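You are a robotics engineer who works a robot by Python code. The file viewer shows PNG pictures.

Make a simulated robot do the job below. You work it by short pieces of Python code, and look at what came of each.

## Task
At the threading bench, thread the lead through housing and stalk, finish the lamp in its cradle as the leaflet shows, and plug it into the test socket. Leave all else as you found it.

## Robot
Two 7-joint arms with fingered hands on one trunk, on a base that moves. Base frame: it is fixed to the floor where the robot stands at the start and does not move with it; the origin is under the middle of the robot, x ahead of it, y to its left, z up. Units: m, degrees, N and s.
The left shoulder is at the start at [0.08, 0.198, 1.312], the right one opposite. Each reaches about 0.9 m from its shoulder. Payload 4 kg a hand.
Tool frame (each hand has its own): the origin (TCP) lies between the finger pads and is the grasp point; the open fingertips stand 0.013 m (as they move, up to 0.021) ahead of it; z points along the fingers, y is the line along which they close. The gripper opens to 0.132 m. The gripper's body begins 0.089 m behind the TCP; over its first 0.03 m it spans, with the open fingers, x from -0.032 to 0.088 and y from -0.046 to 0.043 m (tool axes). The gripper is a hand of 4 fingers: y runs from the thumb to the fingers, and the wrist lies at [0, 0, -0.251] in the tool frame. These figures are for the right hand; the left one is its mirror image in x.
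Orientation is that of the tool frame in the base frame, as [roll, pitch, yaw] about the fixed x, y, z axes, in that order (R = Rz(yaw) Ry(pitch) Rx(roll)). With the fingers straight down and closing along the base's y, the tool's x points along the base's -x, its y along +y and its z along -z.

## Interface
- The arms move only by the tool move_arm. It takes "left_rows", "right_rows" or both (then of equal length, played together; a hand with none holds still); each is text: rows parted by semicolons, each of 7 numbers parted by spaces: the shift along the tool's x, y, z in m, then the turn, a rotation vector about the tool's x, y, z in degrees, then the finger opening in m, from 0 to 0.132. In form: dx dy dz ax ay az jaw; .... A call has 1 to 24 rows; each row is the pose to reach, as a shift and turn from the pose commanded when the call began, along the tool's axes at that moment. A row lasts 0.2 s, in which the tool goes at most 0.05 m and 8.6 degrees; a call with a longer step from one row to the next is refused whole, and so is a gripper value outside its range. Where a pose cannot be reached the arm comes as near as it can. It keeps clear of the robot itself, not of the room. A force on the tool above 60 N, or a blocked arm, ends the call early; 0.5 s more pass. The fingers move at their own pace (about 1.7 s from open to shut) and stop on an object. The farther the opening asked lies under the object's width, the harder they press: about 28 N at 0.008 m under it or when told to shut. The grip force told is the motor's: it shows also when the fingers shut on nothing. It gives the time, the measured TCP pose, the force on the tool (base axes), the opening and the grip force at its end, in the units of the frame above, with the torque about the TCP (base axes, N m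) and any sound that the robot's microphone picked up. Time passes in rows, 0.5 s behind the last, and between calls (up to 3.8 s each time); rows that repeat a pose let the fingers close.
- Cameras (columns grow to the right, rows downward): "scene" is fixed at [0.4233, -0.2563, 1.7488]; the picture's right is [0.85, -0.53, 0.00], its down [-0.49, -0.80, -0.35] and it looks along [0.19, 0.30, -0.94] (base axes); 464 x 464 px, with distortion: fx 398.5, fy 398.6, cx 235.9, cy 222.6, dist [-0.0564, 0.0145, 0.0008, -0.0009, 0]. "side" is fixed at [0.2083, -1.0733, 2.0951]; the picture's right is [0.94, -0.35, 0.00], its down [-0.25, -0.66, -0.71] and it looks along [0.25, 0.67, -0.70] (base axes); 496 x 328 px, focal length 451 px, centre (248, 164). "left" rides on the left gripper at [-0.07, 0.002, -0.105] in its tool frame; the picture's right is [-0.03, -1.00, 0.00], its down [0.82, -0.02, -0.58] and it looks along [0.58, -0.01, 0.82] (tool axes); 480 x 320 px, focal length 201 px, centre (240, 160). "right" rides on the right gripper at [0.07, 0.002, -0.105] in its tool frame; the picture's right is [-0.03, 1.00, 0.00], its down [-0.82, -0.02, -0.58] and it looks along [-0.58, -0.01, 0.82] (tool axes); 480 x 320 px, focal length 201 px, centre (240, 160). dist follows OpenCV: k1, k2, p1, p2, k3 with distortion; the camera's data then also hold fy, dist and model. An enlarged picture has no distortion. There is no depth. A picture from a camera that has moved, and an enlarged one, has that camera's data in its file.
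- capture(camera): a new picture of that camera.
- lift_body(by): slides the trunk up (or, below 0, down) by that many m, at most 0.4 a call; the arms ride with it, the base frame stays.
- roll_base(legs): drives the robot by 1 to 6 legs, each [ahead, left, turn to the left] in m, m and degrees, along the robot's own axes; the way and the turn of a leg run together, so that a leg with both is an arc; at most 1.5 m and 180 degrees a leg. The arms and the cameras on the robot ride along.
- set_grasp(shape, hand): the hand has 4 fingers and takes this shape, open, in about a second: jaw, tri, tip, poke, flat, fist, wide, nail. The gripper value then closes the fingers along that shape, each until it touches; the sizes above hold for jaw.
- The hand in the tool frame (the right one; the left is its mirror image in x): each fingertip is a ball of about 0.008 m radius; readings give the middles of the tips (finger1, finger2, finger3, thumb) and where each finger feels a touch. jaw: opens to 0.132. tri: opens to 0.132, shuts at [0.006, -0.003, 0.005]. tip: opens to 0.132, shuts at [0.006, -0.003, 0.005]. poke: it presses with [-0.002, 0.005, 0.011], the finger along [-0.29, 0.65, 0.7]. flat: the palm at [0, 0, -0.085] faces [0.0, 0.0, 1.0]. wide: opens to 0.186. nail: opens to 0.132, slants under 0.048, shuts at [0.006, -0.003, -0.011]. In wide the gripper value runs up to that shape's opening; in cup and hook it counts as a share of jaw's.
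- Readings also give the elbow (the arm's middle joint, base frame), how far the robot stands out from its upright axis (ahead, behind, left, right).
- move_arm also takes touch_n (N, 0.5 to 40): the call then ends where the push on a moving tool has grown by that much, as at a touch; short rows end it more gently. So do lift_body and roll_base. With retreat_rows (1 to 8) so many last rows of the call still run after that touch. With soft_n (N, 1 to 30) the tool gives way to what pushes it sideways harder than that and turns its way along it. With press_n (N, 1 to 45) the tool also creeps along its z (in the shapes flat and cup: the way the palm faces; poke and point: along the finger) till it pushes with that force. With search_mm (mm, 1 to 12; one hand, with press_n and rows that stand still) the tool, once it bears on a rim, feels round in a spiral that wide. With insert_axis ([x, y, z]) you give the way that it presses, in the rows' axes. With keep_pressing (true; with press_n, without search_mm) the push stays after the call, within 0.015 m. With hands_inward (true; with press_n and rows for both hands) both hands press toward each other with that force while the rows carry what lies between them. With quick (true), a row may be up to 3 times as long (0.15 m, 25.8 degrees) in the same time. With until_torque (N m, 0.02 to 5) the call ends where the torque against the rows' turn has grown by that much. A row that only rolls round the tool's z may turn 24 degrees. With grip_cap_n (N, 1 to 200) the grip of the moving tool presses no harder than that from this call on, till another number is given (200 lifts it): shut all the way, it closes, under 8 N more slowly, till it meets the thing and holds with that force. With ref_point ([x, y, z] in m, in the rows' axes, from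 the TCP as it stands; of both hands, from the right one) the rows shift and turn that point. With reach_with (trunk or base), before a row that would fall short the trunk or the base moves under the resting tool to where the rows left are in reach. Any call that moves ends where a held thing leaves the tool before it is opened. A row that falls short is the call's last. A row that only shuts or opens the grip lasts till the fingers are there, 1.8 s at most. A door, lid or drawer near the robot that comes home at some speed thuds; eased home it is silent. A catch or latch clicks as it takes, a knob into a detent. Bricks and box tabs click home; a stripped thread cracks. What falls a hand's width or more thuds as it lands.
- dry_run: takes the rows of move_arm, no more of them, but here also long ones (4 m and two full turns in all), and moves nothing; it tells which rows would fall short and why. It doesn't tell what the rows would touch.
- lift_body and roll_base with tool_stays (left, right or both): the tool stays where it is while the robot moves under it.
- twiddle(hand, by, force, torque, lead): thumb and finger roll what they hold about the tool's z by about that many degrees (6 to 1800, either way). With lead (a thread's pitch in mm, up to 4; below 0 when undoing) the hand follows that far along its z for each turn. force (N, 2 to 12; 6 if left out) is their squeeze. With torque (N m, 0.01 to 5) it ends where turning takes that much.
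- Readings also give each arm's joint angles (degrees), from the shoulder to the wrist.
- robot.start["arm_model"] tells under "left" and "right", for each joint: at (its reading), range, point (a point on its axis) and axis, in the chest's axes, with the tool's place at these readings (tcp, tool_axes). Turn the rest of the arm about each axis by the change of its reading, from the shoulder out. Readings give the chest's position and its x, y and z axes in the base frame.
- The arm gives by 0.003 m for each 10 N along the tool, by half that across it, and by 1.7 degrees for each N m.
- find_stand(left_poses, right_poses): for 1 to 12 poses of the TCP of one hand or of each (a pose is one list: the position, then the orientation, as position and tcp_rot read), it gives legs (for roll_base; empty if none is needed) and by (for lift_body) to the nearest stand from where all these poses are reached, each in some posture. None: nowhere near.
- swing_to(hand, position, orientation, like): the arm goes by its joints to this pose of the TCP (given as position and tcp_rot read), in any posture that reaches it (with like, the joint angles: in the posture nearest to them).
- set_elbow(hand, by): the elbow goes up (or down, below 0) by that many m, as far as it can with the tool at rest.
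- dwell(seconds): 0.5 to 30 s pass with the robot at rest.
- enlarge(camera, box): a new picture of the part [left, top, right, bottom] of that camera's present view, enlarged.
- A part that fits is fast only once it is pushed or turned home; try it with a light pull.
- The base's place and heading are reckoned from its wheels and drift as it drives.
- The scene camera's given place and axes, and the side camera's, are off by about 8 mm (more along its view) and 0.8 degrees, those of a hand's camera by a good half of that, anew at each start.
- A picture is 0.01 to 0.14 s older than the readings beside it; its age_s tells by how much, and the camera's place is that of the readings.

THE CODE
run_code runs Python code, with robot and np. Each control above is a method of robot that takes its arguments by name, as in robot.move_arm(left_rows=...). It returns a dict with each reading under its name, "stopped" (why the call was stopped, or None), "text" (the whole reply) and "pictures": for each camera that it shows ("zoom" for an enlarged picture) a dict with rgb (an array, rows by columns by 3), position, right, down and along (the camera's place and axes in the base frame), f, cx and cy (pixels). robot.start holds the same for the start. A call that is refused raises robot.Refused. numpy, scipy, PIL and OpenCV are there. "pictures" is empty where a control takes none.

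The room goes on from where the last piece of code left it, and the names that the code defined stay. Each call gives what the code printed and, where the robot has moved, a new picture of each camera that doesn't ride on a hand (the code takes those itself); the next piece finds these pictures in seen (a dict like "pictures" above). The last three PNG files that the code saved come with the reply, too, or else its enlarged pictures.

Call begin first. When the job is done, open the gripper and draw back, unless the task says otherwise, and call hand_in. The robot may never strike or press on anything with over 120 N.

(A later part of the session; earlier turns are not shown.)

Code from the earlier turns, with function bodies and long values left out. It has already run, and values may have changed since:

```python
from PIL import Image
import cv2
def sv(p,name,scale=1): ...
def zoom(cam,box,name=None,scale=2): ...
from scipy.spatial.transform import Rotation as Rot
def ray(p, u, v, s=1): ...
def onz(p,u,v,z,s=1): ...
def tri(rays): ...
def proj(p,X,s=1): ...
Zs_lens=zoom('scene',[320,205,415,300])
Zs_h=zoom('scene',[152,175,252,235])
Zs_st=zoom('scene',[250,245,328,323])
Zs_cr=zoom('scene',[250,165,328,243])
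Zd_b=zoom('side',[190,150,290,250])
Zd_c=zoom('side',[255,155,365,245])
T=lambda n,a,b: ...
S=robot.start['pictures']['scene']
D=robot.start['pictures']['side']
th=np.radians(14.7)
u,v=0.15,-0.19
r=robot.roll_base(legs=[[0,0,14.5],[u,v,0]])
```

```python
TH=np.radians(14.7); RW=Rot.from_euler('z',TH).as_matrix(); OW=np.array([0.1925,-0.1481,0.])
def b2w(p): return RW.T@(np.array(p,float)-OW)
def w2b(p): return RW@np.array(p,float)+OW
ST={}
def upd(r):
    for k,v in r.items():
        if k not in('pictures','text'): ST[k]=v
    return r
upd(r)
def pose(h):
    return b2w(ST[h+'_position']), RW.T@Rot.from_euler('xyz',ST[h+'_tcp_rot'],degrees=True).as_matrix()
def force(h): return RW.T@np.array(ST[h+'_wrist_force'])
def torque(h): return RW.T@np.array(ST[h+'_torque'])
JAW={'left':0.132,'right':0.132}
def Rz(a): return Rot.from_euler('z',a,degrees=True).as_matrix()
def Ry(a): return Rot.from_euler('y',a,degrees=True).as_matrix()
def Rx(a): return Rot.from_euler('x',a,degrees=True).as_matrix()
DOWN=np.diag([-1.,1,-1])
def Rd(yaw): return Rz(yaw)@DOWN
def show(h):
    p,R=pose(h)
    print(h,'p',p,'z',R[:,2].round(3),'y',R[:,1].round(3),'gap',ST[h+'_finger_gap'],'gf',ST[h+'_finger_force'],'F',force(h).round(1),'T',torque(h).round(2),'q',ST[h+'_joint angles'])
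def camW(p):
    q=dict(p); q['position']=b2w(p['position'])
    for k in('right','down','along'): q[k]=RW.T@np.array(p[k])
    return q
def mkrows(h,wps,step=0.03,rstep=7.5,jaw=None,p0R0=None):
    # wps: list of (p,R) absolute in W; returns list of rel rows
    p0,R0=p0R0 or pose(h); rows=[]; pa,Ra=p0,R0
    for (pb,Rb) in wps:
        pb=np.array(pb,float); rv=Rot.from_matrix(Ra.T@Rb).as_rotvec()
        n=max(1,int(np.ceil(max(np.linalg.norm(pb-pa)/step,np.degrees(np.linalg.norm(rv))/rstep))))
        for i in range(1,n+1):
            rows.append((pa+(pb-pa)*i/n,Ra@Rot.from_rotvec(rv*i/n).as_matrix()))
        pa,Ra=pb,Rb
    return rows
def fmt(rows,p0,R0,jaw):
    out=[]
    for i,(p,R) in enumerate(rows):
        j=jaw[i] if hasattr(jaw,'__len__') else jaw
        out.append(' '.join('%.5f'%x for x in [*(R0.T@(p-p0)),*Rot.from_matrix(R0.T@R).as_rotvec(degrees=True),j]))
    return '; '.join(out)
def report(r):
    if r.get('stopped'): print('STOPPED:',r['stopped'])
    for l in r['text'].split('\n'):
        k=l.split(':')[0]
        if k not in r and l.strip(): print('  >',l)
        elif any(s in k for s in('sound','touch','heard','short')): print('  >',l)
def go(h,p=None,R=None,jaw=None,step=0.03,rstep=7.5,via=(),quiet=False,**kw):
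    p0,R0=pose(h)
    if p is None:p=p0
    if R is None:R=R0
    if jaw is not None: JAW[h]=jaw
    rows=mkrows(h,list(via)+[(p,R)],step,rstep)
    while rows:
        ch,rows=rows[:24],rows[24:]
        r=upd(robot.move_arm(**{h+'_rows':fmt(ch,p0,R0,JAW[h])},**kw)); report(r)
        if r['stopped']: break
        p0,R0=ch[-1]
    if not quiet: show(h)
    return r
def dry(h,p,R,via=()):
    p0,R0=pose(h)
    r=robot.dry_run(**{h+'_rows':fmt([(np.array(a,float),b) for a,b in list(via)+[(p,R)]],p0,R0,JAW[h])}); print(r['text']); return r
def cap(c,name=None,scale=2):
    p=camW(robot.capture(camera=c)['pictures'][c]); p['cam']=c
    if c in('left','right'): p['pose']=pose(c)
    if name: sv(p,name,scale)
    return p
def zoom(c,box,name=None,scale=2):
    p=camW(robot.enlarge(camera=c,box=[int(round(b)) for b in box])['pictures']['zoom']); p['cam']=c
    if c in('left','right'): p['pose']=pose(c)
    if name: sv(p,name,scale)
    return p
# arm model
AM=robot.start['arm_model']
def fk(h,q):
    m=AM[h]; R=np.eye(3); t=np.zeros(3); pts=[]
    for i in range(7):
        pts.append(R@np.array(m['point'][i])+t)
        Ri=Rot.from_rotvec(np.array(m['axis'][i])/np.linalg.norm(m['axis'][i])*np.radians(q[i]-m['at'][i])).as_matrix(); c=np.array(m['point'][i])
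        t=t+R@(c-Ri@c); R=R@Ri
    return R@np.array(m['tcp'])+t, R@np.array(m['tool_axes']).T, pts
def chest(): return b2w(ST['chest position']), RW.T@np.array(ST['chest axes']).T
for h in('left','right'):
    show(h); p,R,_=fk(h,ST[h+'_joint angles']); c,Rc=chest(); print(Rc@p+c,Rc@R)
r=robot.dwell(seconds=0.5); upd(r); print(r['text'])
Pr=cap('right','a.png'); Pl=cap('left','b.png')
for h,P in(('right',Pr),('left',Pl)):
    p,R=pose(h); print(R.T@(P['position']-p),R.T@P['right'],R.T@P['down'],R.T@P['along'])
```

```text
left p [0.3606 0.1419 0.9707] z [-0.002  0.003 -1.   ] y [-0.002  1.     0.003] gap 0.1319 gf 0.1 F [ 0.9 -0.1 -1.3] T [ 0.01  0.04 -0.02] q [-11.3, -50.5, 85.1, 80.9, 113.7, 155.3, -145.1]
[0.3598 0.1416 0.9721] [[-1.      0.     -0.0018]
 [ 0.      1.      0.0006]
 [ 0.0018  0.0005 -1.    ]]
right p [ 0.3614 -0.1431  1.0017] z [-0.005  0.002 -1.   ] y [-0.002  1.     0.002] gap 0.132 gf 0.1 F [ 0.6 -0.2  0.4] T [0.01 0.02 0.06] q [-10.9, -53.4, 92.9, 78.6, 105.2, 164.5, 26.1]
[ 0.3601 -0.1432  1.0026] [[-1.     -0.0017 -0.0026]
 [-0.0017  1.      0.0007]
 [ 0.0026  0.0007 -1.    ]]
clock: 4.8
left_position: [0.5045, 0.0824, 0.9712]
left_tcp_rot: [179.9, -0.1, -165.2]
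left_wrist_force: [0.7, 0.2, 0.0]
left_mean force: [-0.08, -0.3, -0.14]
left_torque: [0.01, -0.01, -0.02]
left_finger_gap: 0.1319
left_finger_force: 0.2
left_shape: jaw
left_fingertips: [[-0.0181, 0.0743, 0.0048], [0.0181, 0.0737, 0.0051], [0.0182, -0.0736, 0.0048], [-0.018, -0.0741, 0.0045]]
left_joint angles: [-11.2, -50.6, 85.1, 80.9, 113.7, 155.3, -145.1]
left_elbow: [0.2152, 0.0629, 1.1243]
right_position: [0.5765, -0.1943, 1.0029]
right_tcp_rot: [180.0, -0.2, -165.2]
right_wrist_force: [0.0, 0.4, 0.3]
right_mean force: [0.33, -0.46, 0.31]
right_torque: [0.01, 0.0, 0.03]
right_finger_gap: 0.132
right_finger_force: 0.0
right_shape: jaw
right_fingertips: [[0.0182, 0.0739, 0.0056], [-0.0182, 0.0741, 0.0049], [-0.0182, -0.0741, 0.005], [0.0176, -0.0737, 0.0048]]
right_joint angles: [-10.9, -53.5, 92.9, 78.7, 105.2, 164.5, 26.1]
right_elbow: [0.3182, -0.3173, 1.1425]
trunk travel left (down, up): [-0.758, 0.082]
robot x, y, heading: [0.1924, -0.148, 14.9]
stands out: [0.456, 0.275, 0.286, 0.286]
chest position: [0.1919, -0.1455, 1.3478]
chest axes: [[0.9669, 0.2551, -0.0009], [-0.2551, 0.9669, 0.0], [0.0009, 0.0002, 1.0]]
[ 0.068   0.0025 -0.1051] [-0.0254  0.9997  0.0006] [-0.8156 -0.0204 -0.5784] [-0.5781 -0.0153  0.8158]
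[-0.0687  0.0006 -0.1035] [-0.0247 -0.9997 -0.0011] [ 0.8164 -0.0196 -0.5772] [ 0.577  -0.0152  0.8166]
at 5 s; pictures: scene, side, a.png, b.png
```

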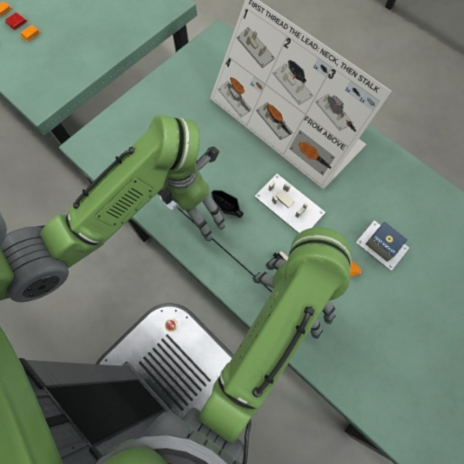

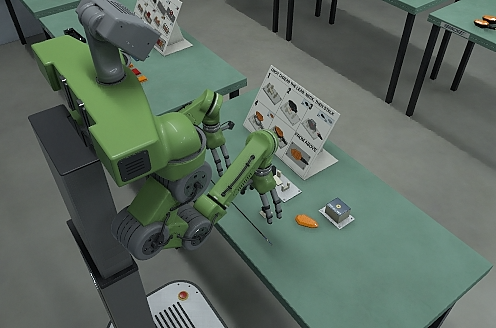

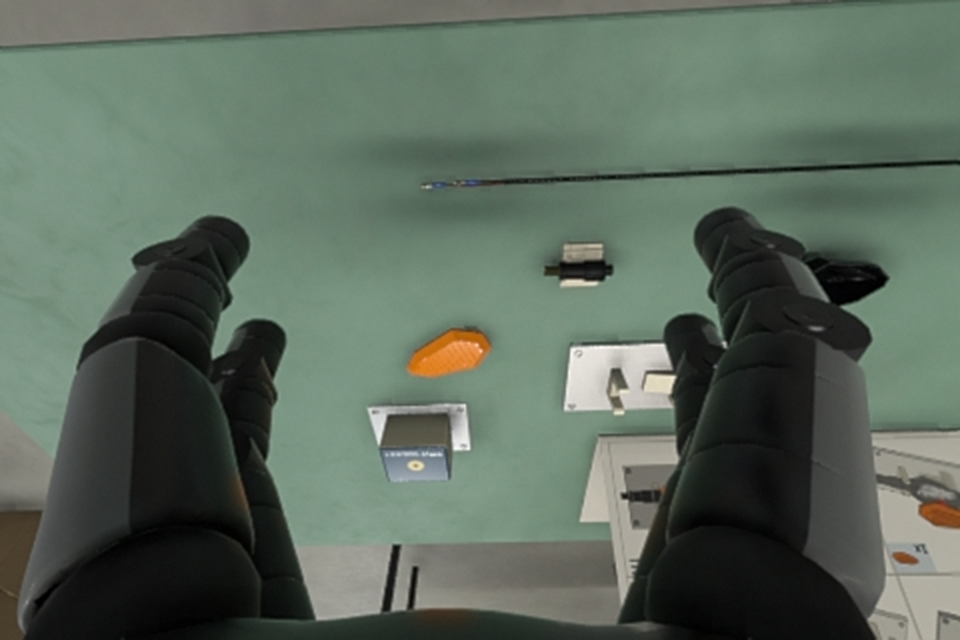

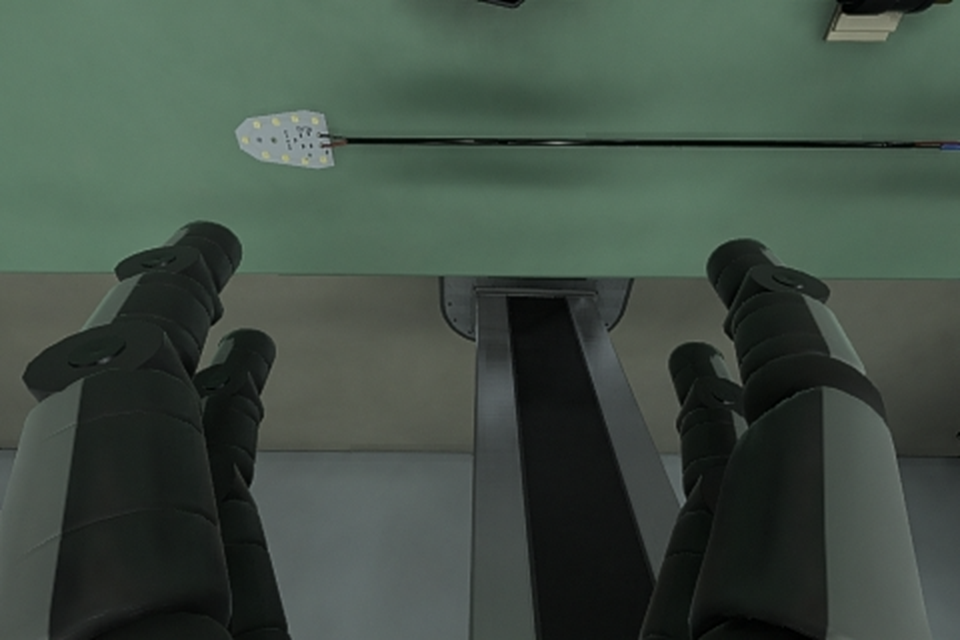

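```python
for i in range(6):
    upd(robot.dwell(seconds=0.5))
    P=cap('right'); p,R=pose('right')
    print(p,Rot.from_matrix(DOWN.T@R).as_rotvec(degrees=True).round(2),P['position'],P['along'],ST['right_elbow'],ST['right_joint angles'])
rr=robot.capture(camera='right'); print(rr['text']); print(rr.keys())
```

```text
[ 0.3596 -0.142   1.003 ] [ 0.   0.2 -0.1] [ 0.2918 -0.1396  1.1083] [ 0.5755 -0.0144 -0.8177] [0.3182, -0.3173, 1.1425] [-10.9, -53.5, 92.9, 78.7, 105.2, 164.5, 26.1]
[ 0.3597 -0.1421  1.0029] [ 0.   0.2 -0.1] [ 0.292  -0.1398  1.1082] [ 0.5753 -0.0143 -0.8178] [0.3182, -0.3173, 1.1425] [-10.9, -53.5, 92.9, 78.7, 105.2, 164.5, 26.1]
[ 0.3597 -0.1422  1.0029] [ 0.   0.2 -0.1] [ 0.292  -0.1399  1.1082] [ 0.5753 -0.0142 -0.8178] [0.3182, -0.3173, 1.1425] [-10.9, -53.5, 92.9, 78.7, 105.2, 164.5, 26.1]
[ 0.3597 -0.1422  1.0029] [ 0.   0.2 -0.1] [ 0.292  -0.1399  1.1082] [ 0.5753 -0.0142 -0.8178] [0.3182, -0.3173, 1.1425] [-10.9, -53.5, 92.9, 78.7, 105.2, 164.5, 26.1]
[ 0.3597 -0.1422  1.0029] [ 0.   0.2 -0.1] [ 0.292  -0.1399  1.1082] [ 0.5753 -0.0143 -0.8178] [0.3182, -0.3173, 1.1425] [-10.9, -53.5, 92.9, 78.7, 105.2, 164.5, 26.1]
[ 0.3597 -0.1422  1.0029] [ 0.   0.2 -0.1] [ 0.292  -0.1398  1.1082] [ 0.5753 -0.0142 -0.8178] [0.3182, -0.3173, 1.1425] [-10.9, -53.5, 92.9, 78.7, 105.2, 164.5, 26.1]
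taken
dict_keys(['stopped', 'text', 'taken', 'pictures'])
at 8 s; pictures: scene, side
```

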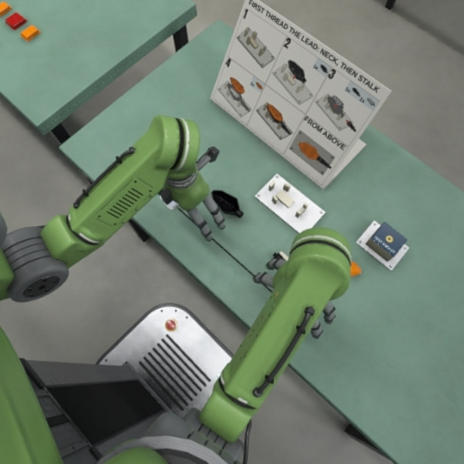

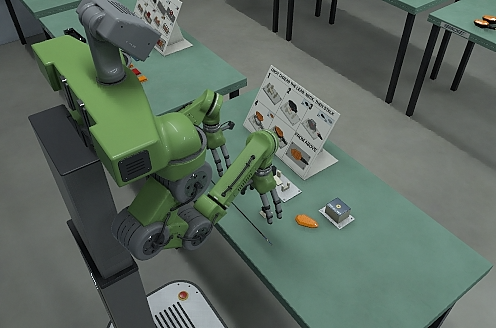

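```python
dry('left',[0.40,0.27,0.97],Rd(180),via=[([0.38,0.2,0.97],Rd(-90))])
dry('left',[0.40,0.27,0.97],Rd(180),via=[([0.38,0.2,0.97],Rd(90))])
dry('right',[0.55,-0.1,0.92],Rd(0))
```

```text
left hand would fall short: row 1, 2 (row 1: joint 3, 7 at its end (1 is at the shoulder); short by 0.039 m and 57.0 degrees; another posture of the arm reaches the last pose; with reach_with the robot looks for a place from which the rows are in reach)
left fingertips at the last pose, as now bent (base frame): [[0.511, 0.138, 0.965], [0.546, 0.147, 0.965], [0.509, 0.29, 0.965], [0.474, 0.281, 0.965]]
every row is in reach
left fingertips at the last pose, as now bent (base frame): [[0.511, 0.138, 0.965], [0.546, 0.147, 0.965], [0.509, 0.29, 0.965], [0.474, 0.281, 0.965]]
every row is in reach
right fingertips at the last pose, as now bent (base frame): [[0.713, -0.038, 0.915], [0.748, -0.029, 0.915], [0.786, -0.172, 0.915], [0.751, -0.181, 0.915]]
at 8 s; pictures: scene, side
```

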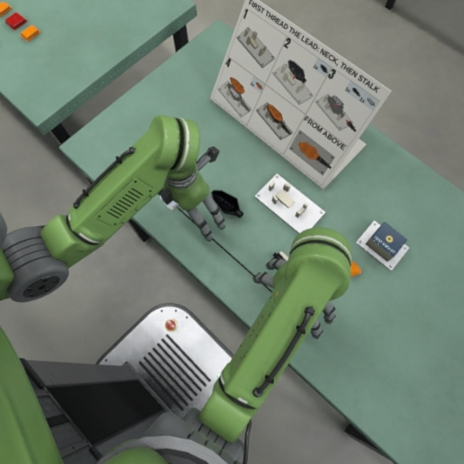

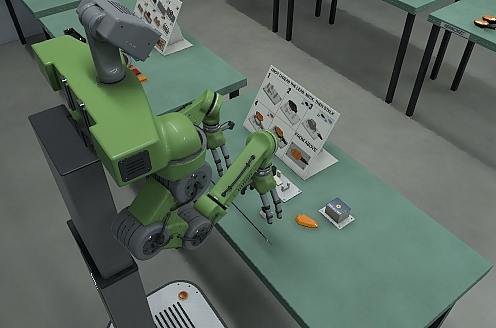

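```python
go('left',[0.40,0.32,0.97],Rd(180),via=[([0.38,0.24,0.97],Rd(90))])
go('right',[0.52,-0.06,0.93],Rd(0))
FE={'cNL':[0.6996,0.0845,0.7828],'cFL':[0.7707,0.1033,0.7858],'cFR':[0.809,-0.0449,0.7924],'cNR':[0.7388,-0.064,0.7892],'sock':[0.8897,-0.1989,0.8396],'sNL':[0.8472,-0.1612,0.7901],'sNR':[0.8716,-0.2529,0.7925]}
FE={k:b2w(v) for k,v in FE.items()}
P=cap('right','a.png')
for k,v in FE.items(): print(k,v,proj(P,v,2))
```

```text
left p [0.3773 0.2371 0.9693] z [ 0.001 -0.005 -1.   ] y [-0.998  0.065 -0.002] gap 0.1319 gf 0.1 F [-0.5  0.   1. ] T [-0.01 -0.04 -0.03] q [7.3, -41.4, 76.1, 83.0, 107.2, 162.7, -84.0]
right p [ 0.5215 -0.0596  0.9276] z [-0.003 -0.    -1.   ] y [-0.002  1.     0.   ] gap 0.132 gf 0.1 F [ 0.2 -0.3  0.2] T [0.06 0.   0.01] q [-17.1, -0.3, 56.9, 50.5, 128.6, 136.5, 55.7]
cNL [0.5495 0.0963 0.7828] [721.407  215.9276]
cFL [0.6231 0.0964 0.7858] [691.6493 312.9293]
cFR [ 0.6225 -0.0566  0.7924] [486.0345 321.39  ]
cNR [ 0.5498 -0.0573  0.7892] [483.2573 225.4003]
sock [ 0.6615 -0.2261  0.8396] [245.7483 410.4218]
sNL [ 0.6299 -0.1788  0.7901] [324.1572 330.7651]
sNR [ 0.6303 -0.2737  0.7925] [197.9216 335.3983]
at 14 s; pictures: scene, side, a.png
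```

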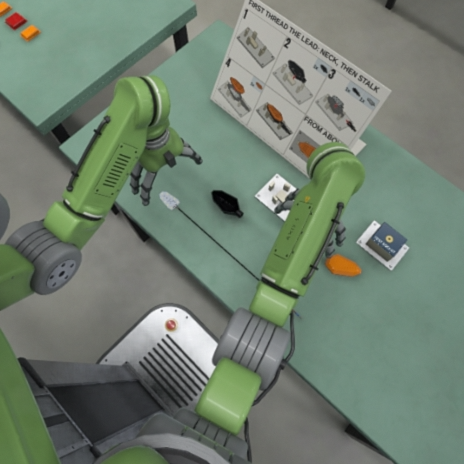

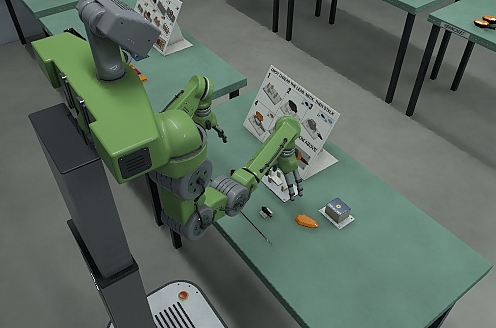

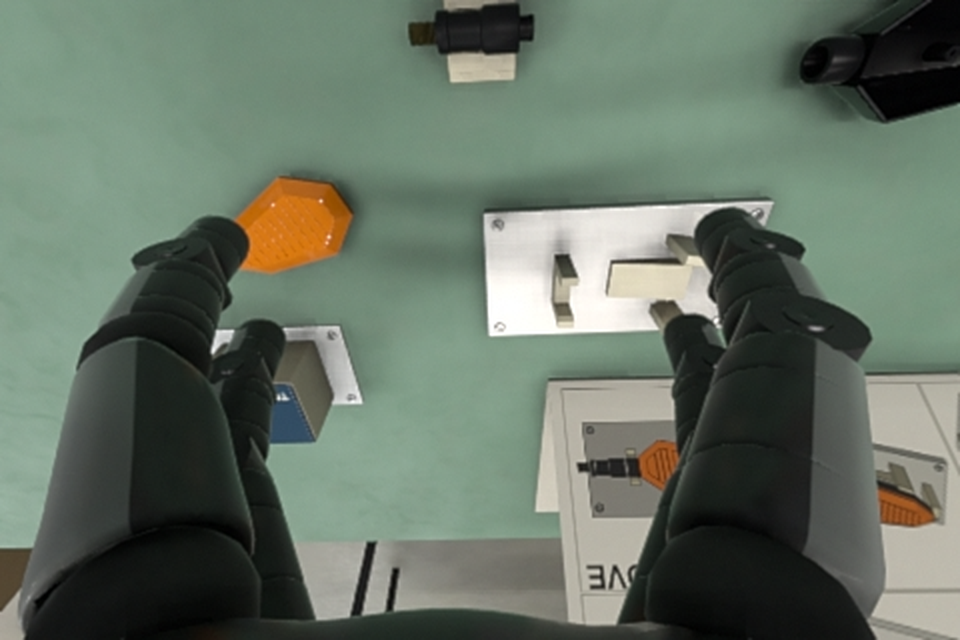

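```python
show('left')
r=go('left',[0.40,0.32,0.97],Rd(180)); print(r['text'])
```

```text
left p [0.3777 0.2368 0.9696] z [ 0.001 -0.005 -1.   ] y [-0.998  0.065 -0.002] gap 0.1319 gf 0.1 F [-0.9  0.9  0.3] T [-0.03  0.02 -0.02] q [7.2, -41.6, 76.2, 83.2, 107.2, 162.7, -83.9]
left p [0.3774 0.2368 0.9698] z [ 0.001 -0.005 -1.   ] y [-0.998  0.065 -0.002] gap 0.1319 gf 0.1 F [-0.2 -0.8  0.5] T [-0.03 -0.    0.04] q [7.2, -41.6, 76.1, 83.2, 107.2, 162.7, -83.9]
clock: 14.4
left_position: [0.4975, 0.1767, 0.9698]
left_tcp_rot: [-179.9, -0.3, -79.0]
left_wrist_force: [0.0, -0.8, 0.5]
left_torque: [-0.03, -0.01, 0.04]
left_finger_gap: 0.1319
left_finger_force: 0.1
left_shape: jaw
left_fingertips: [[-0.0181, 0.0743, 0.0048], [0.0181, 0.0737, 0.0051], [0.0182, -0.0736, 0.0048], [-0.018, -0.0741, 0.0045]]
left_joint angles: [7.2, -41.6, 76.1, 83.2, 107.2, 162.7, -83.9]
left_elbow: [0.2309, 0.0708, 1.1083]
left hand out of reach, approached as far as the arm can: row 1 (row 1: the arm would meet the robot's body; short by 0.007 m and 7.0 degrees)
right_position: [0.7119, -0.0736, 0.9277]
right_tcp_rot: [180.0, -0.2, -165.2]
right_wrist_force: [0.3, 0.7, 0.0]
right_torque: [0.0, 0.0, 0.01]
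right_finger_gap: 0.132
right_finger_force: 0.2
right_shape: jaw
right_fingertips: [[0.0182, 0.0739, 0.0056], [-0.0182, 0.0741, 0.0049], [-0.0182, -0.0741, 0.005], [0.0176, -0.0737, 0.0048]]
right_joint angles: [-17.1, -0.3, 56.9, 50.5, 128.6, 136.5, 55.7]
right_elbow: [0.4541, -0.2331, 1.1253]
left joints allow a turn about the tool's z of: [0.0, -250.0]
trunk travel left (down, up): [-0.765, 0.075]
robot x, y, heading: [0.1924, -0.148, 14.9]
stands out: [0.582, 0.275, 0.33, 0.282]
chest position: [0.1938, -0.1456, 1.3553]
chest axes: [[0.9669, 0.2551, -0.0016], [-0.2551, 0.9669, -0.0004], [0.0014, 0.0007, 1.0]]
at 14 s; pictures: scene, side
```

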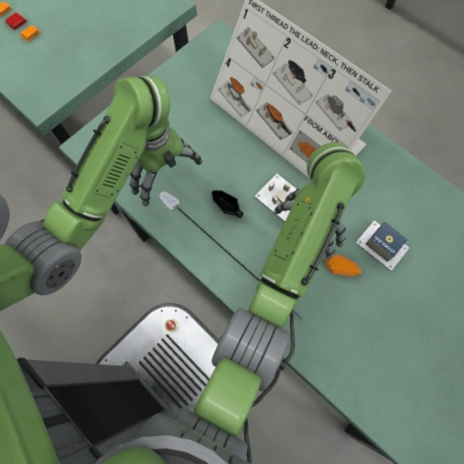

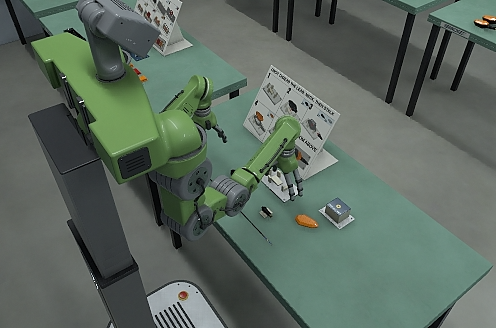

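```python
STD=set(robot.start.keys())|{'left_mean force','right_mean force'}
def report(r):
    if r.get('stopped'): print('STOPPED:',r['stopped'])
    for l in r['text'].split('\n'):
        k=l.split(':')[0]
        if k not in STD and l.strip(): print('  >',l)
r=upd(robot.lift_body(by=0.05,tool_stays='both')); report(r)
go('left',[0.44,0.28,0.95])
r=upd(robot.set_elbow(hand='left',by=0.08)); report(r); show('left'); print(ST['left_elbow'])
go('left',[0.44,0.30,0.95],Rd(180))
print(ST['chest position'],ST['trunk travel left (down, up)'])
```

```text
> right hand out of reach, approached as far as the arm can: row 1
  > left joints allow a turn about the tool's z of: [110.0, -260.0]
left p [0.4391 0.2794 0.9493] z [-0.    -0.007 -1.   ] y [-0.998  0.065  0.   ] gap 0.1319 gf 0.0 F [-0.4  0.3 -0.4] T [ 0.03 -0.05  0.02] q [12.7, -23.5, 66.0, 70.0, 120.3, 147.7, -76.4]
left p [0.4392 0.2791 0.949 ] z [ 0.001 -0.005 -1.   ] y [-0.998  0.065 -0.002] gap 0.1319 gf 0.1 F [0.  0.5 0.3] T [-0.03 -0.02  0.  ] q [12.6, -26.2, 69.8, 64.7, 127.3, 138.6, -69.3]
[0.2805, 0.0953, 1.1395]
  > left joints allow a turn about the tool's z of: [200.0, -170.0]
left p [0.4399 0.3019 0.9517] z [-0.005 -0.002 -1.   ] y [-0.002 -1.     0.002] gap 0.1319 gf 0.0 F [ 0.6 -0.4  0.1] T [-0.04  0.01  0.03] q [15.8, -16.5, 52.8, 77.6, 117.1, 151.3, 11.2]
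[0.1933, -0.1456, 1.3884] [-0.798, 0.042]
at 22 s; pictures: scene, side
```

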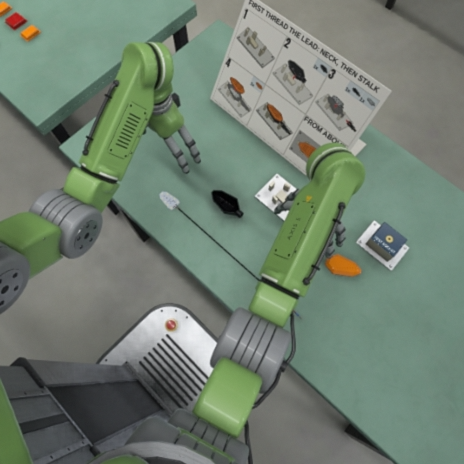

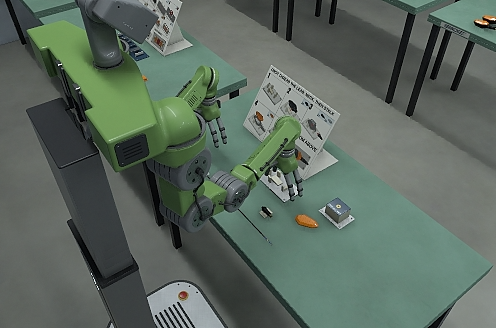

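```python
VIEWS=[]
def zat(c,X,half=40,P=None,name=None,scale=2):
    P=P or cap(c); u,v=proj(P,X); H,W=P['rgb'].shape[:2]
    hx=half*W/H if W!=H else half
    u=min(max(u,hx),W-hx); v=min(max(v,half),H-half)
    return zoom(c,[u-hx,v-half,u+hx,v+half],name,scale)
def view(h,keys=None):
    P=cap(h); Z={}
    for k,X in FE.items():
        if keys and k not in keys: continue
        if (X-P['position'])@P['along']<0.05: continue
        u,v=proj(P,X)
        if 5<u<475 and 5<v<315: Z[k]=zat(h,X,27,P)
    VIEWS.append(dict(h=h,P=P,Z=Z,pose=pose(h),q=ST[h+'_joint angles'],chest=chest(),elbow=b2w(ST[h+'_elbow'])))
    return P
def mosaic(ims,cols,name,size=None):
    ims=[(i['rgb'] if isinstance(i,dict) else i) for i in ims]
    if size: ims=[cv2.resize(i,size,interpolation=cv2.INTER_AREA) for i in ims]
    h=max(i.shape[0] for i in ims); w=max(i.shape[1] for i in ims); rows=(len(ims)+cols-1)//cols
    M=np.zeros((rows*h,cols*w,3),np.uint8)
    for n,i in enumerate(ims): M[n//cols*h:n//cols*h+i.shape[0],n%cols*w:n%cols*w+i.shape[1]]=i
    Image.fromarray(M).save(name)
FE={'cNL':[0.548,0.105,0.778],'cFL':[0.622,0.105,0.778],'cFR':[0.622,-0.05,0.778],'cNR':[0.548,-0.05,0.778],'sock':[0.662,-0.226,0.825],'sNL':[0.63,-0.179,0.776],'sNR':[0.63,-0.274,0.776],'sFL':[0.694,-0.179,0.776],'sFR':[0.694,-0.274,0.776]}
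FE={k:np.array(v) for k,v in FE.items()}
ims=[]
for p,R in [([0.56,0.0,0.88],Rd(0)),([0.56,-0.1,0.90],Rd(-45)),([0.58,-0.05,0.90],Rd(-90)),([0.60,-0.22,0.92],Rd(0)),([0.57,-0.08,0.90],Rd(60)),([0.57,-0.06,0.88],Rd(90))]:
    go('right',p,R); ims.append(view('right'))
mosaic(ims,3,'a.png')
```

```text
> right joints allow a turn about the tool's z of: [100.0, -250.0]
right p [ 0.559  -0.0008  0.8803] z [-0.003 -0.    -1.   ] y [-0.002  1.    -0.   ] gap 0.132 gf 0.1 F [-0.8 -0.8  0. ] T [-0.01 -0.02  0.  ] q [-22.1, 19.1, 33.1, 40.5, 142.7, 113.4, 74.8]
  > right joints allow a turn about the tool's z of: [70.0, -280.0]
right p [ 0.5585 -0.101   0.901 ] z [ 0.005  0.005 -1.   ] y [0.705 0.71  0.007] gap 0.132 gf 0.1 F [0.8 0.2 0.1] T [-0.01 -0.02  0.  ] q [-11.1, 10.4, 37.7, 51.6, 137.6, 123.1, 103.4]
  > right joints allow a turn about the tool's z of: [20.0, -340.0]
right p [ 0.5801 -0.0482  0.8991] z [-0.002 -0.005 -1.   ] y [ 1.    -0.005 -0.002] gap 0.132 gf 0.0 F [0.6 1.2 0.2] T [-0.03  0.02  0.01] q [-16.6, 22.6, 25.4, 49.6, 138.4, 120.8, 155.4]
  > right joints allow a turn about the tool's z of: [130.0, -220.0]
right p [ 0.6005 -0.2212  0.9199] z [ 0.002 -0.    -1.   ] y [ 0.005  1.    -0.   ] gap 0.132 gf 0.1 F [ 0.4 -0.1 -0.5] T [-0.    0.03  0.04] q [2.8, 18.0, 38.8, 41.0, 138.8, 120.6, 46.1]
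  > right joints allow a turn about the tool's z of: [170.0, -180.0]
right p [ 0.5698 -0.0793  0.8995] z [ 0.004  0.004 -1.   ] y [-0.868  0.497 -0.002] gap 0.132 gf 0.1 F [-0.5 -0.7  0.1] T [0.01 0.01 0.  ] q [-13.3, 12.1, 43.5, 40.0, 140.8, 117.1, 3.9]
  > right joints allow a turn about the tool's z of: [190.0, -160.0]
right p [ 0.5698 -0.0605  0.8809] z [-0.005 -0.002 -1.   ] y [-1.    -0.005  0.005] gap 0.132 gf 0.0 F [ 0.4 -0.1  0.6] T [-0.03 -0.01  0.01] q [-15.4, 14.7, 41.3, 35.3, 143.5, 111.8, -21.3]
at 35 s; pictures: scene, side, a.png
```

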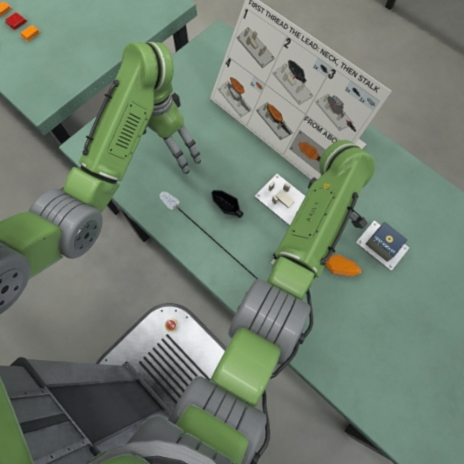

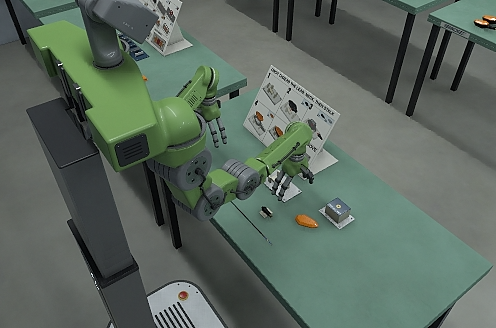

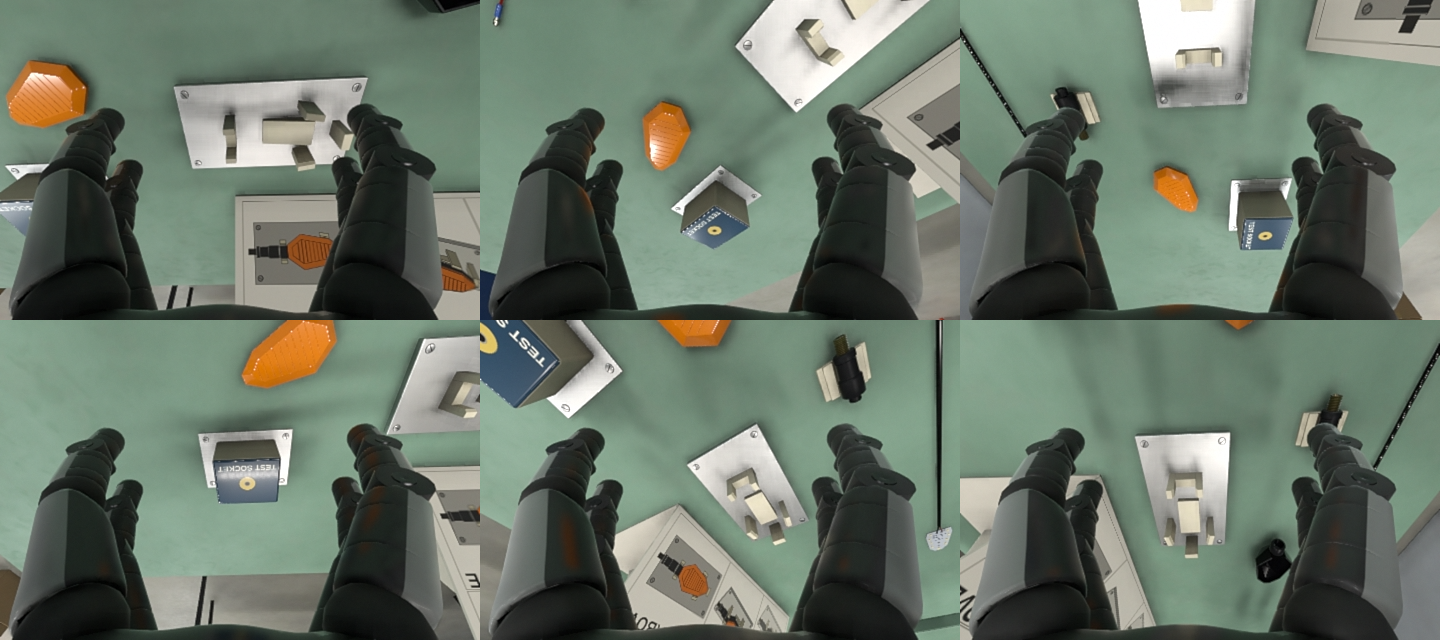

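```python
def report(r):
    if r.get('stopped'): print('STOPPED:',r['stopped'])
    for l in r['text'].split('\n'):
        k=l.split(':')[0]
        if k not in STD and l.strip() and 'joints allow' not in k: print('  >',l)
ims=[]
for p,R in [([0.57,0.0,0.87],Rx(25)@Rd(90)),([0.55,0.0,0.86],Ry(-20)@Rd(0)),([0.62,-0.20,0.89],Rx(-20)@Rd(-30))]:
    go('right',p,R,quiet=True); ims.append(view('right'))
go('right',[0.45,-0.35,0.93],Rd(0))
for p,R in [([0.50,0.10,0.90],Rd(180)),([0.56,0.02,0.87],Rd(180)),([0.57,0.04,0.88],Rd(100)),([0.57,0.0,0.87],Rx(-20)@Rd(90)),([0.58,-0.12,0.91],Rd(120)),([0.56,-0.06,0.90],Rd(240)),([0.57,-0.02,0.88],Rd(270)),([0.56,0.02,0.86],Ry(-20)@Rd(190))]:
    go('left',p,R,quiet=True); ims.append(view('left'))
show('left')
mosaic(ims,4,'a.png',(360,240))
```

```text
> right hand out of reach, approached as far as the arm can: row 4 (row 4: joint 5 at its end (1 is at the shoulder); short by 0.011 m and 5.0 degrees)
right p [ 0.4495 -0.3497  0.9307] z [ 0.     0.003 -1.   ] y [0.002 1.    0.003] gap 0.132 gf 0.1 F [-0.   0.6  0.4] T [-0.03  0.03  0.01] q [22.6, -14.2, 57.5, 66.6, 124.9, 141.7, 12.3]
left p [0.5605 0.0226 0.8616] z [ 0.346 -0.004 -0.938] y [ 0.158 -0.985  0.062] gap 0.1319 gf 0.2 F [-1.   0.3  0.3] T [-0.01  0.04 -0.02] q [-24.3, 7.4, 17.2, 77.3, 141.1, 100.0, 92.8]
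at 60 s; pictures: scene, side, a.png
```

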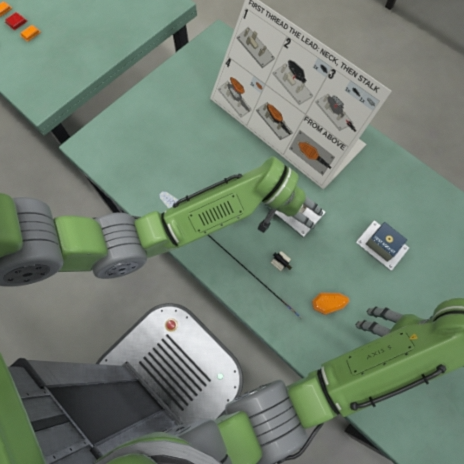

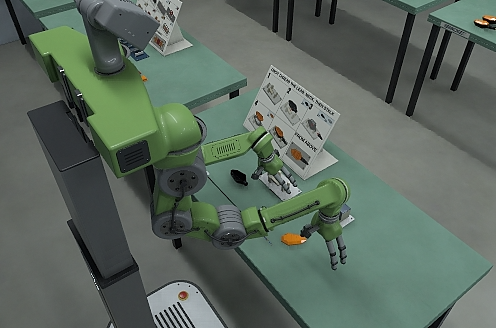

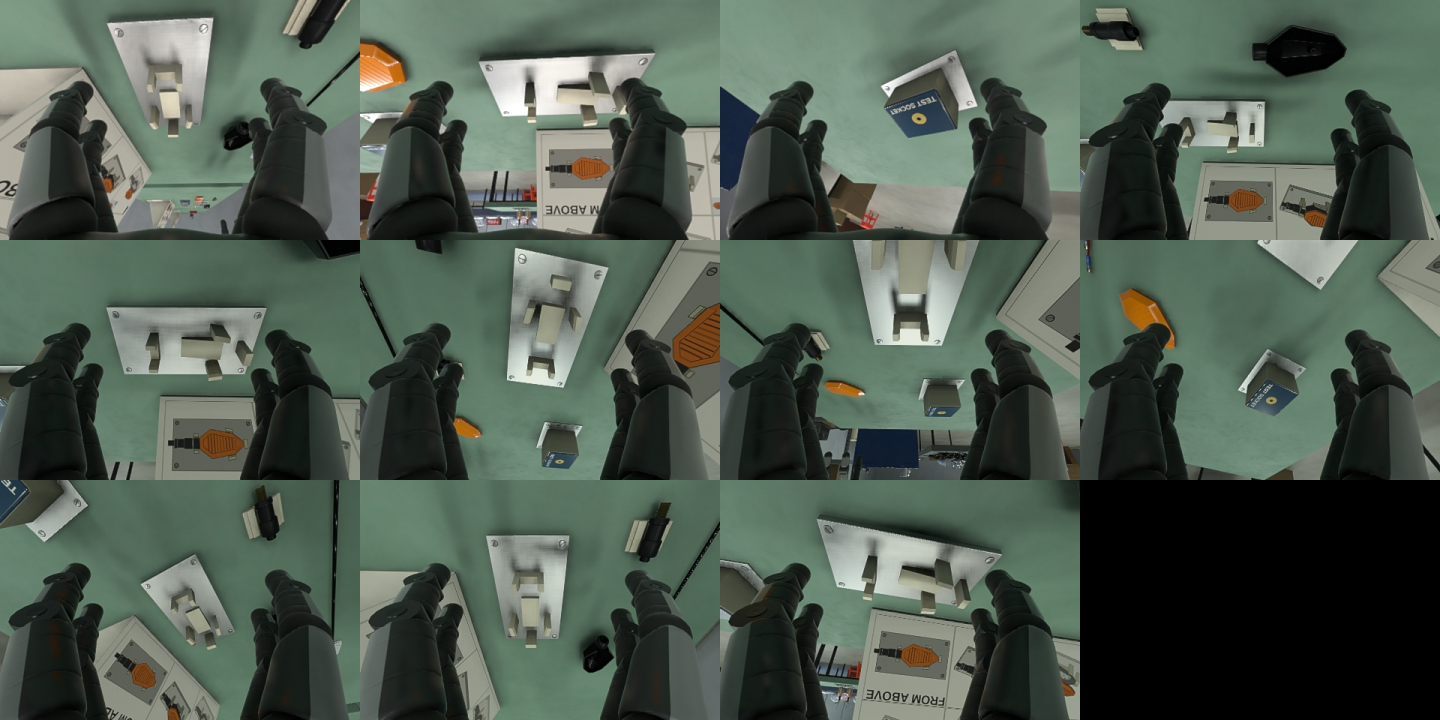

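```python
go('left',[0.46,0.28,0.95],Rd(180),via=[([0.54,0.02,0.93],Rd(185))])
for i in (5,6,7,8):
    V=VIEWS[i]; print(i,V['pose'][0],V['pose'][1][:,2],V['q'],V['elbow'],V['chest'][0],proj(V['P'],[0.549,-0.188,0.78]),proj(V['P'],[0.48,-0.22,0.78]))
def rect(P,X,half=0.02,res=0.0002,z=None):
    n=int(2*half/res); g=(np.arange(n)+0.5)*res-half
    # image: up = +x, left = +y
    xx=X[0]-g[:,None]+0*g[None,:]; yy=X[1]-g[None,:]+0*g[:,None]
    pts=np.stack([xx,yy,np.full_like(xx,X[2])],-1)-P['position']
    zc=pts@P['along']; u=P['cx']+P['f']*(pts@P['right'])/zc-0.5; v=P['cy']+P['f']*(pts@P['down'])/zc-0.5
    return cv2.remap(P['rgb'],u.astype(np.float32),v.astype(np.float32),cv2.INTER_LINEAR)
ims=[]
for V in VIEWS:
    for k in FE:
        ims.append(rect(V['Z'][k],FE[k],0.02,0.0005) if k in V['Z'] else np.zeros((80,80,3),np.uint8))
mosaic(ims,18,'a.png')
```

```text
left p [0.459  0.2772 0.9481] z [-0.002 -0.    -1.   ] y [ 0.003 -1.    -0.   ] gap 0.1319 gf 0.1 F [ 0.1 -0.  -0.2] T [ 0.02 -0.04 -0.03] q [11.6, -14.5, 55.2, 73.6, 116.4, 152.2, 14.9]
5 [ 0.5698 -0.0605  0.8809] [-0.0052 -0.0018 -1.    ] [-15.4, 14.7, 41.3, 35.3, 143.5, 111.8, -21.3] [ 0.2741 -0.1419  1.1626] [0.0013 0.0008 1.3878] [264.1911 -87.4347] [ 386.2384 -174.8516]
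6 [ 0.569  -0.0108  0.8715] [ 0.0017  0.3469 -0.9379] [-11.3, 16.8, 27.1, 51.2, 163.9, 110.7, -23.6] [ 0.2678 -0.1593  1.115 ] [0.0028 0.0015 1.3748] [ 333.6999 -935.106 ] [ 3174.2819 -6867.4131]
7 [0.551  0.0011 0.8605] [ 0.3453 -0.0064 -0.9385] [-27.2, 3.6, 26.1, 70.6, 140.2, 98.9, 87.0] [ 0.191  -0.138   1.0796] [0.0002 0.0032 1.374 ] [19.7998 80.7425] [-144.1521  -22.9697]
8 [ 0.6206 -0.2014  0.8889] [-0.0008 -0.3417 -0.9398] [-8.3, 31.2, 19.2, 41.7, 121.2, 116.6, 88.2] [ 0.3126 -0.1619  1.1513] [0.0016 0.0011 1.3729] [246.4195  -9.2482] [158.8228 -88.019 ]
at 64 s; pictures: scene, side, a.png
```

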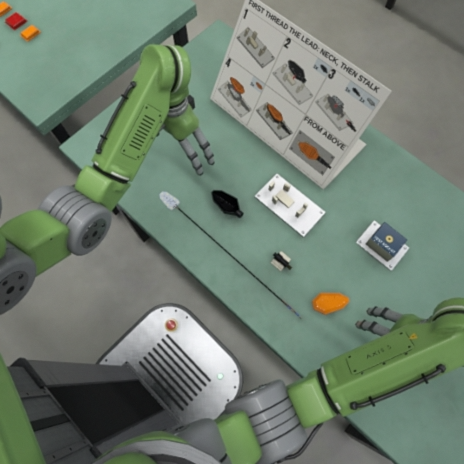

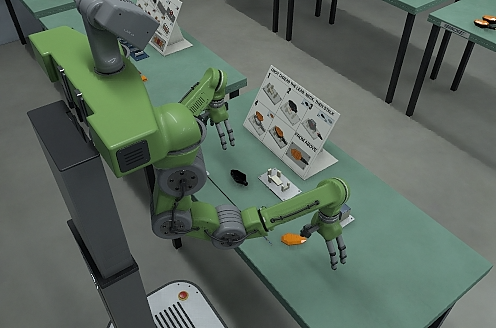

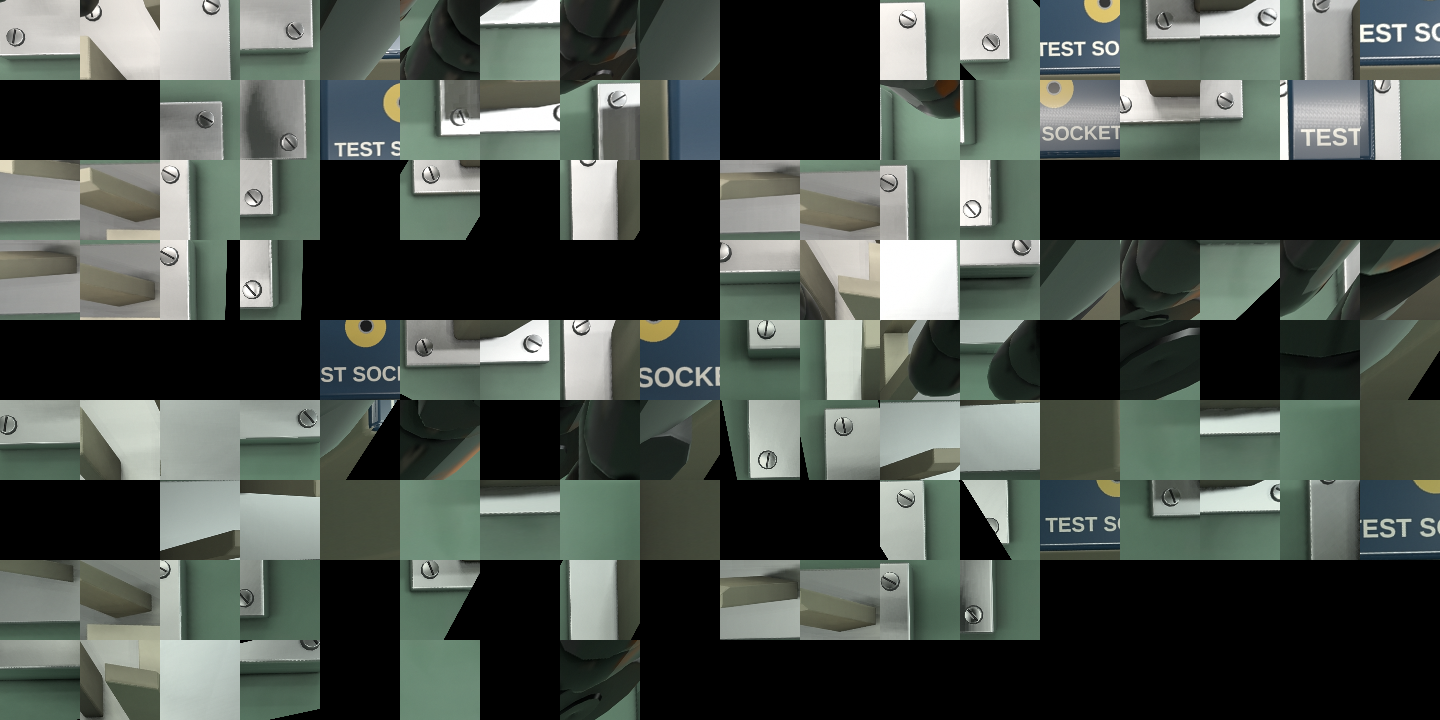

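```python
def pt_from_mosaic(vi,k,px,py):
    X=FE[k]; return np.array([X[0]+0.02-py*0.0005,X[1]+0.02-px*0.0005,X[2]])
def rr(vi,k,px,py):
    o=VIEWS[vi]['Z'][k]['position']; d=pt_from_mosaic(vi,k,px,py)-o; return o,d/np.linalg.norm(d)
print(tri([rr(0,'cNR',54,31),rr(1,'cNR',31,42),rr(2,'cNR',49,62),rr(4,'cNR',14,37),rr(5,'cNR',12,49),rr(6,'cNR',12,49),rr(7,'cNR',61,6)]))
print(tri([rr(0,'cFR',51,6),rr(1,'cFR',28,19),rr(2,'cFR',46,39),rr(4,'cFR',10,14),rr(5,'cFR',9,22)]))
print(tri([rr(0,'cNL',15,37),rr(9,'cNL',46,10),rr(10,'cNL',8,24),rr(11,'cNL',47,60)]))
print(tri([rr(1,'sock',62,3),rr(2,'sock',78,22),rr(3,'sock',14,9),rr(8,'sock',46,6)]))
print(tri([rr(1,'sNL',44,20),rr(2,'sNL',59,37),rr(3,'sNL',5,24),rr(4,'sNL',31,14),rr(8,'sNL',24,27)]))
print(tri([rr(1,'sNR',68,17),rr(3,'sNR',25,21),rr(8,'sNR',52,23)]))
print(tri([rr(1,'sFL',41,3),rr(2,'sFL',57,19),rr(8,'sFL',21,7)]))
```

```text
(array([ 0.5452, -0.0478,  0.8041]), [0.0018609588017795414, 0.0029622906913309203, 0.0037979605057783345, 0.002716007364534292, 0.0013544359870504463, 0.0020067614589882213, 0.0017668372695765883])
(array([ 0.6209, -0.0463,  0.8032]), [0.002237233725929526, 0.0023573889038759404, 0.0033367583765378465, 0.0027351802882797835, 0.002318983443818561])
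(array([0.5423, 0.1016, 0.8115]), [0.0032233185591079732, 0.0010951217800908228, 0.002528404771475265, 0.0018666541386095773])
(array([ 0.6607, -0.2139,  0.8469]), [0.000886963202000963, 0.0010710817831259972, 0.0006291436344907017, 0.0010474434523905793])
(array([ 0.6278, -0.1677,  0.8   ]), [0.0011901506118266066, 0.0018244527335475678, 0.0007660842537884948, 0.0044290658085392445, 0.0014460926071853445])
(array([ 0.6282, -0.2617,  0.801 ]), [0.001024549042553475, 0.00027167151142740875, 0.0007700773907750471])
(array([ 0.6913, -0.165 ,  0.8008]), [0.0007202987114444218, 0.0003282151465277375, 0.0007177311014985731])
at 64 s; pictures: none, as the robot has not moved
```

```python
FE={'cNL':[0.545,0.104,0.805],'cFL':[0.621,0.105,0.805],'cFR':[0.621,-0.047,0.805],'cNR':[0.545,-0.048,0.805],'sock':[0.661,-0.214,0.847],'sNL':[0.628,-0.1675,0.801],'sNR':[0.628,-0.262,0.801],'sFL':[0.692,-0.166,0.801],'sFR':[0.692,-0.261,0.801]}
FE={k:np.array(v) for k,v in FE.items()}
from scipy import ndimage as ndi
def detect(P,X,kind,half=0.016,res=0.0002):
    im=rect(P,X,half,res); n=im.shape[0]
    if kind=='sock':
        f=im.astype(float); m=(f[...,0]-f[...,2]>35)&(f[...,0]>110)
        lab,k=ndi.label(m)
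        if k==0: return None,0,im
        m=lab==(1+np.argmax(ndi.sum(m,lab,range(1,k+1)))); m=ndi.binary_fill_holes(m)
        if m[0].any() or m[-1].any() or m[:,0].any() or m[:,-1].any() or m.sum()*res*res<1e-4: return None,0,im
        cy,cx=ndi.center_of_mass(m); sc=1
    else:
        g=cv2.GaussianBlur(im.astype(np.float32).mean(2),(0,0),1.0); best=(-1,)
        for r0 in (0.0040,0.0042,0.0044):
            r=r0/res; k=int(r+7); yy,xx=np.mgrid[-k:k+1,-k:k+1]; d=np.hypot(xx,yy)
            t=-np.exp(-((d-r)/1.8)**2).astype(np.float32); mask=((d>r-4)&(d<r+7)).astype(np.float32)
            c=np.nan_to_num(cv2.matchTemplate(g,t,cv2.TM_CCOEFF_NORMED,mask=mask),posinf=0,neginf=0); c[c>1]=0
            i,j=np.unravel_index(c.argmax(),c.shape)
            if c[i,j]>best[0]: best=(c[i,j],i+k,j+k)
        sc,cy,cx=best
    im=im.copy(); cv2.circle(im,(int(cx),int(cy)),3,(255,0,0),-1)
    return np.array([X[0]+half-(cy+0.5)*res,X[1]+half-(cx+0.5)*res,X[2]]),sc,im
OBS=[];ims=[]
for vi,V in enumerate(VIEWS):
    for k,Z in V['Z'].items():
        X,sc,im=detect(Z,FE[k],'sock' if k=='sock' else 's')
        if X is not None and sc>0.45:
            d=X-Z['position']; d/=np.linalg.norm(d)
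            OBS.append((vi,k,np.array([d@Z['right'],d@Z['down'],d@Z['along']]),sc))
            cv2.putText(im,'%d %d%s %.2f'%(len(OBS)-1,vi,k,sc),(2,14),0,0.5,(255,255,0),1); ims.append(im)
mosaic(ims,12,'a.png',(110,110)); print(len(OBS))
```

```text
50
at 64 s; pictures: a.png
```

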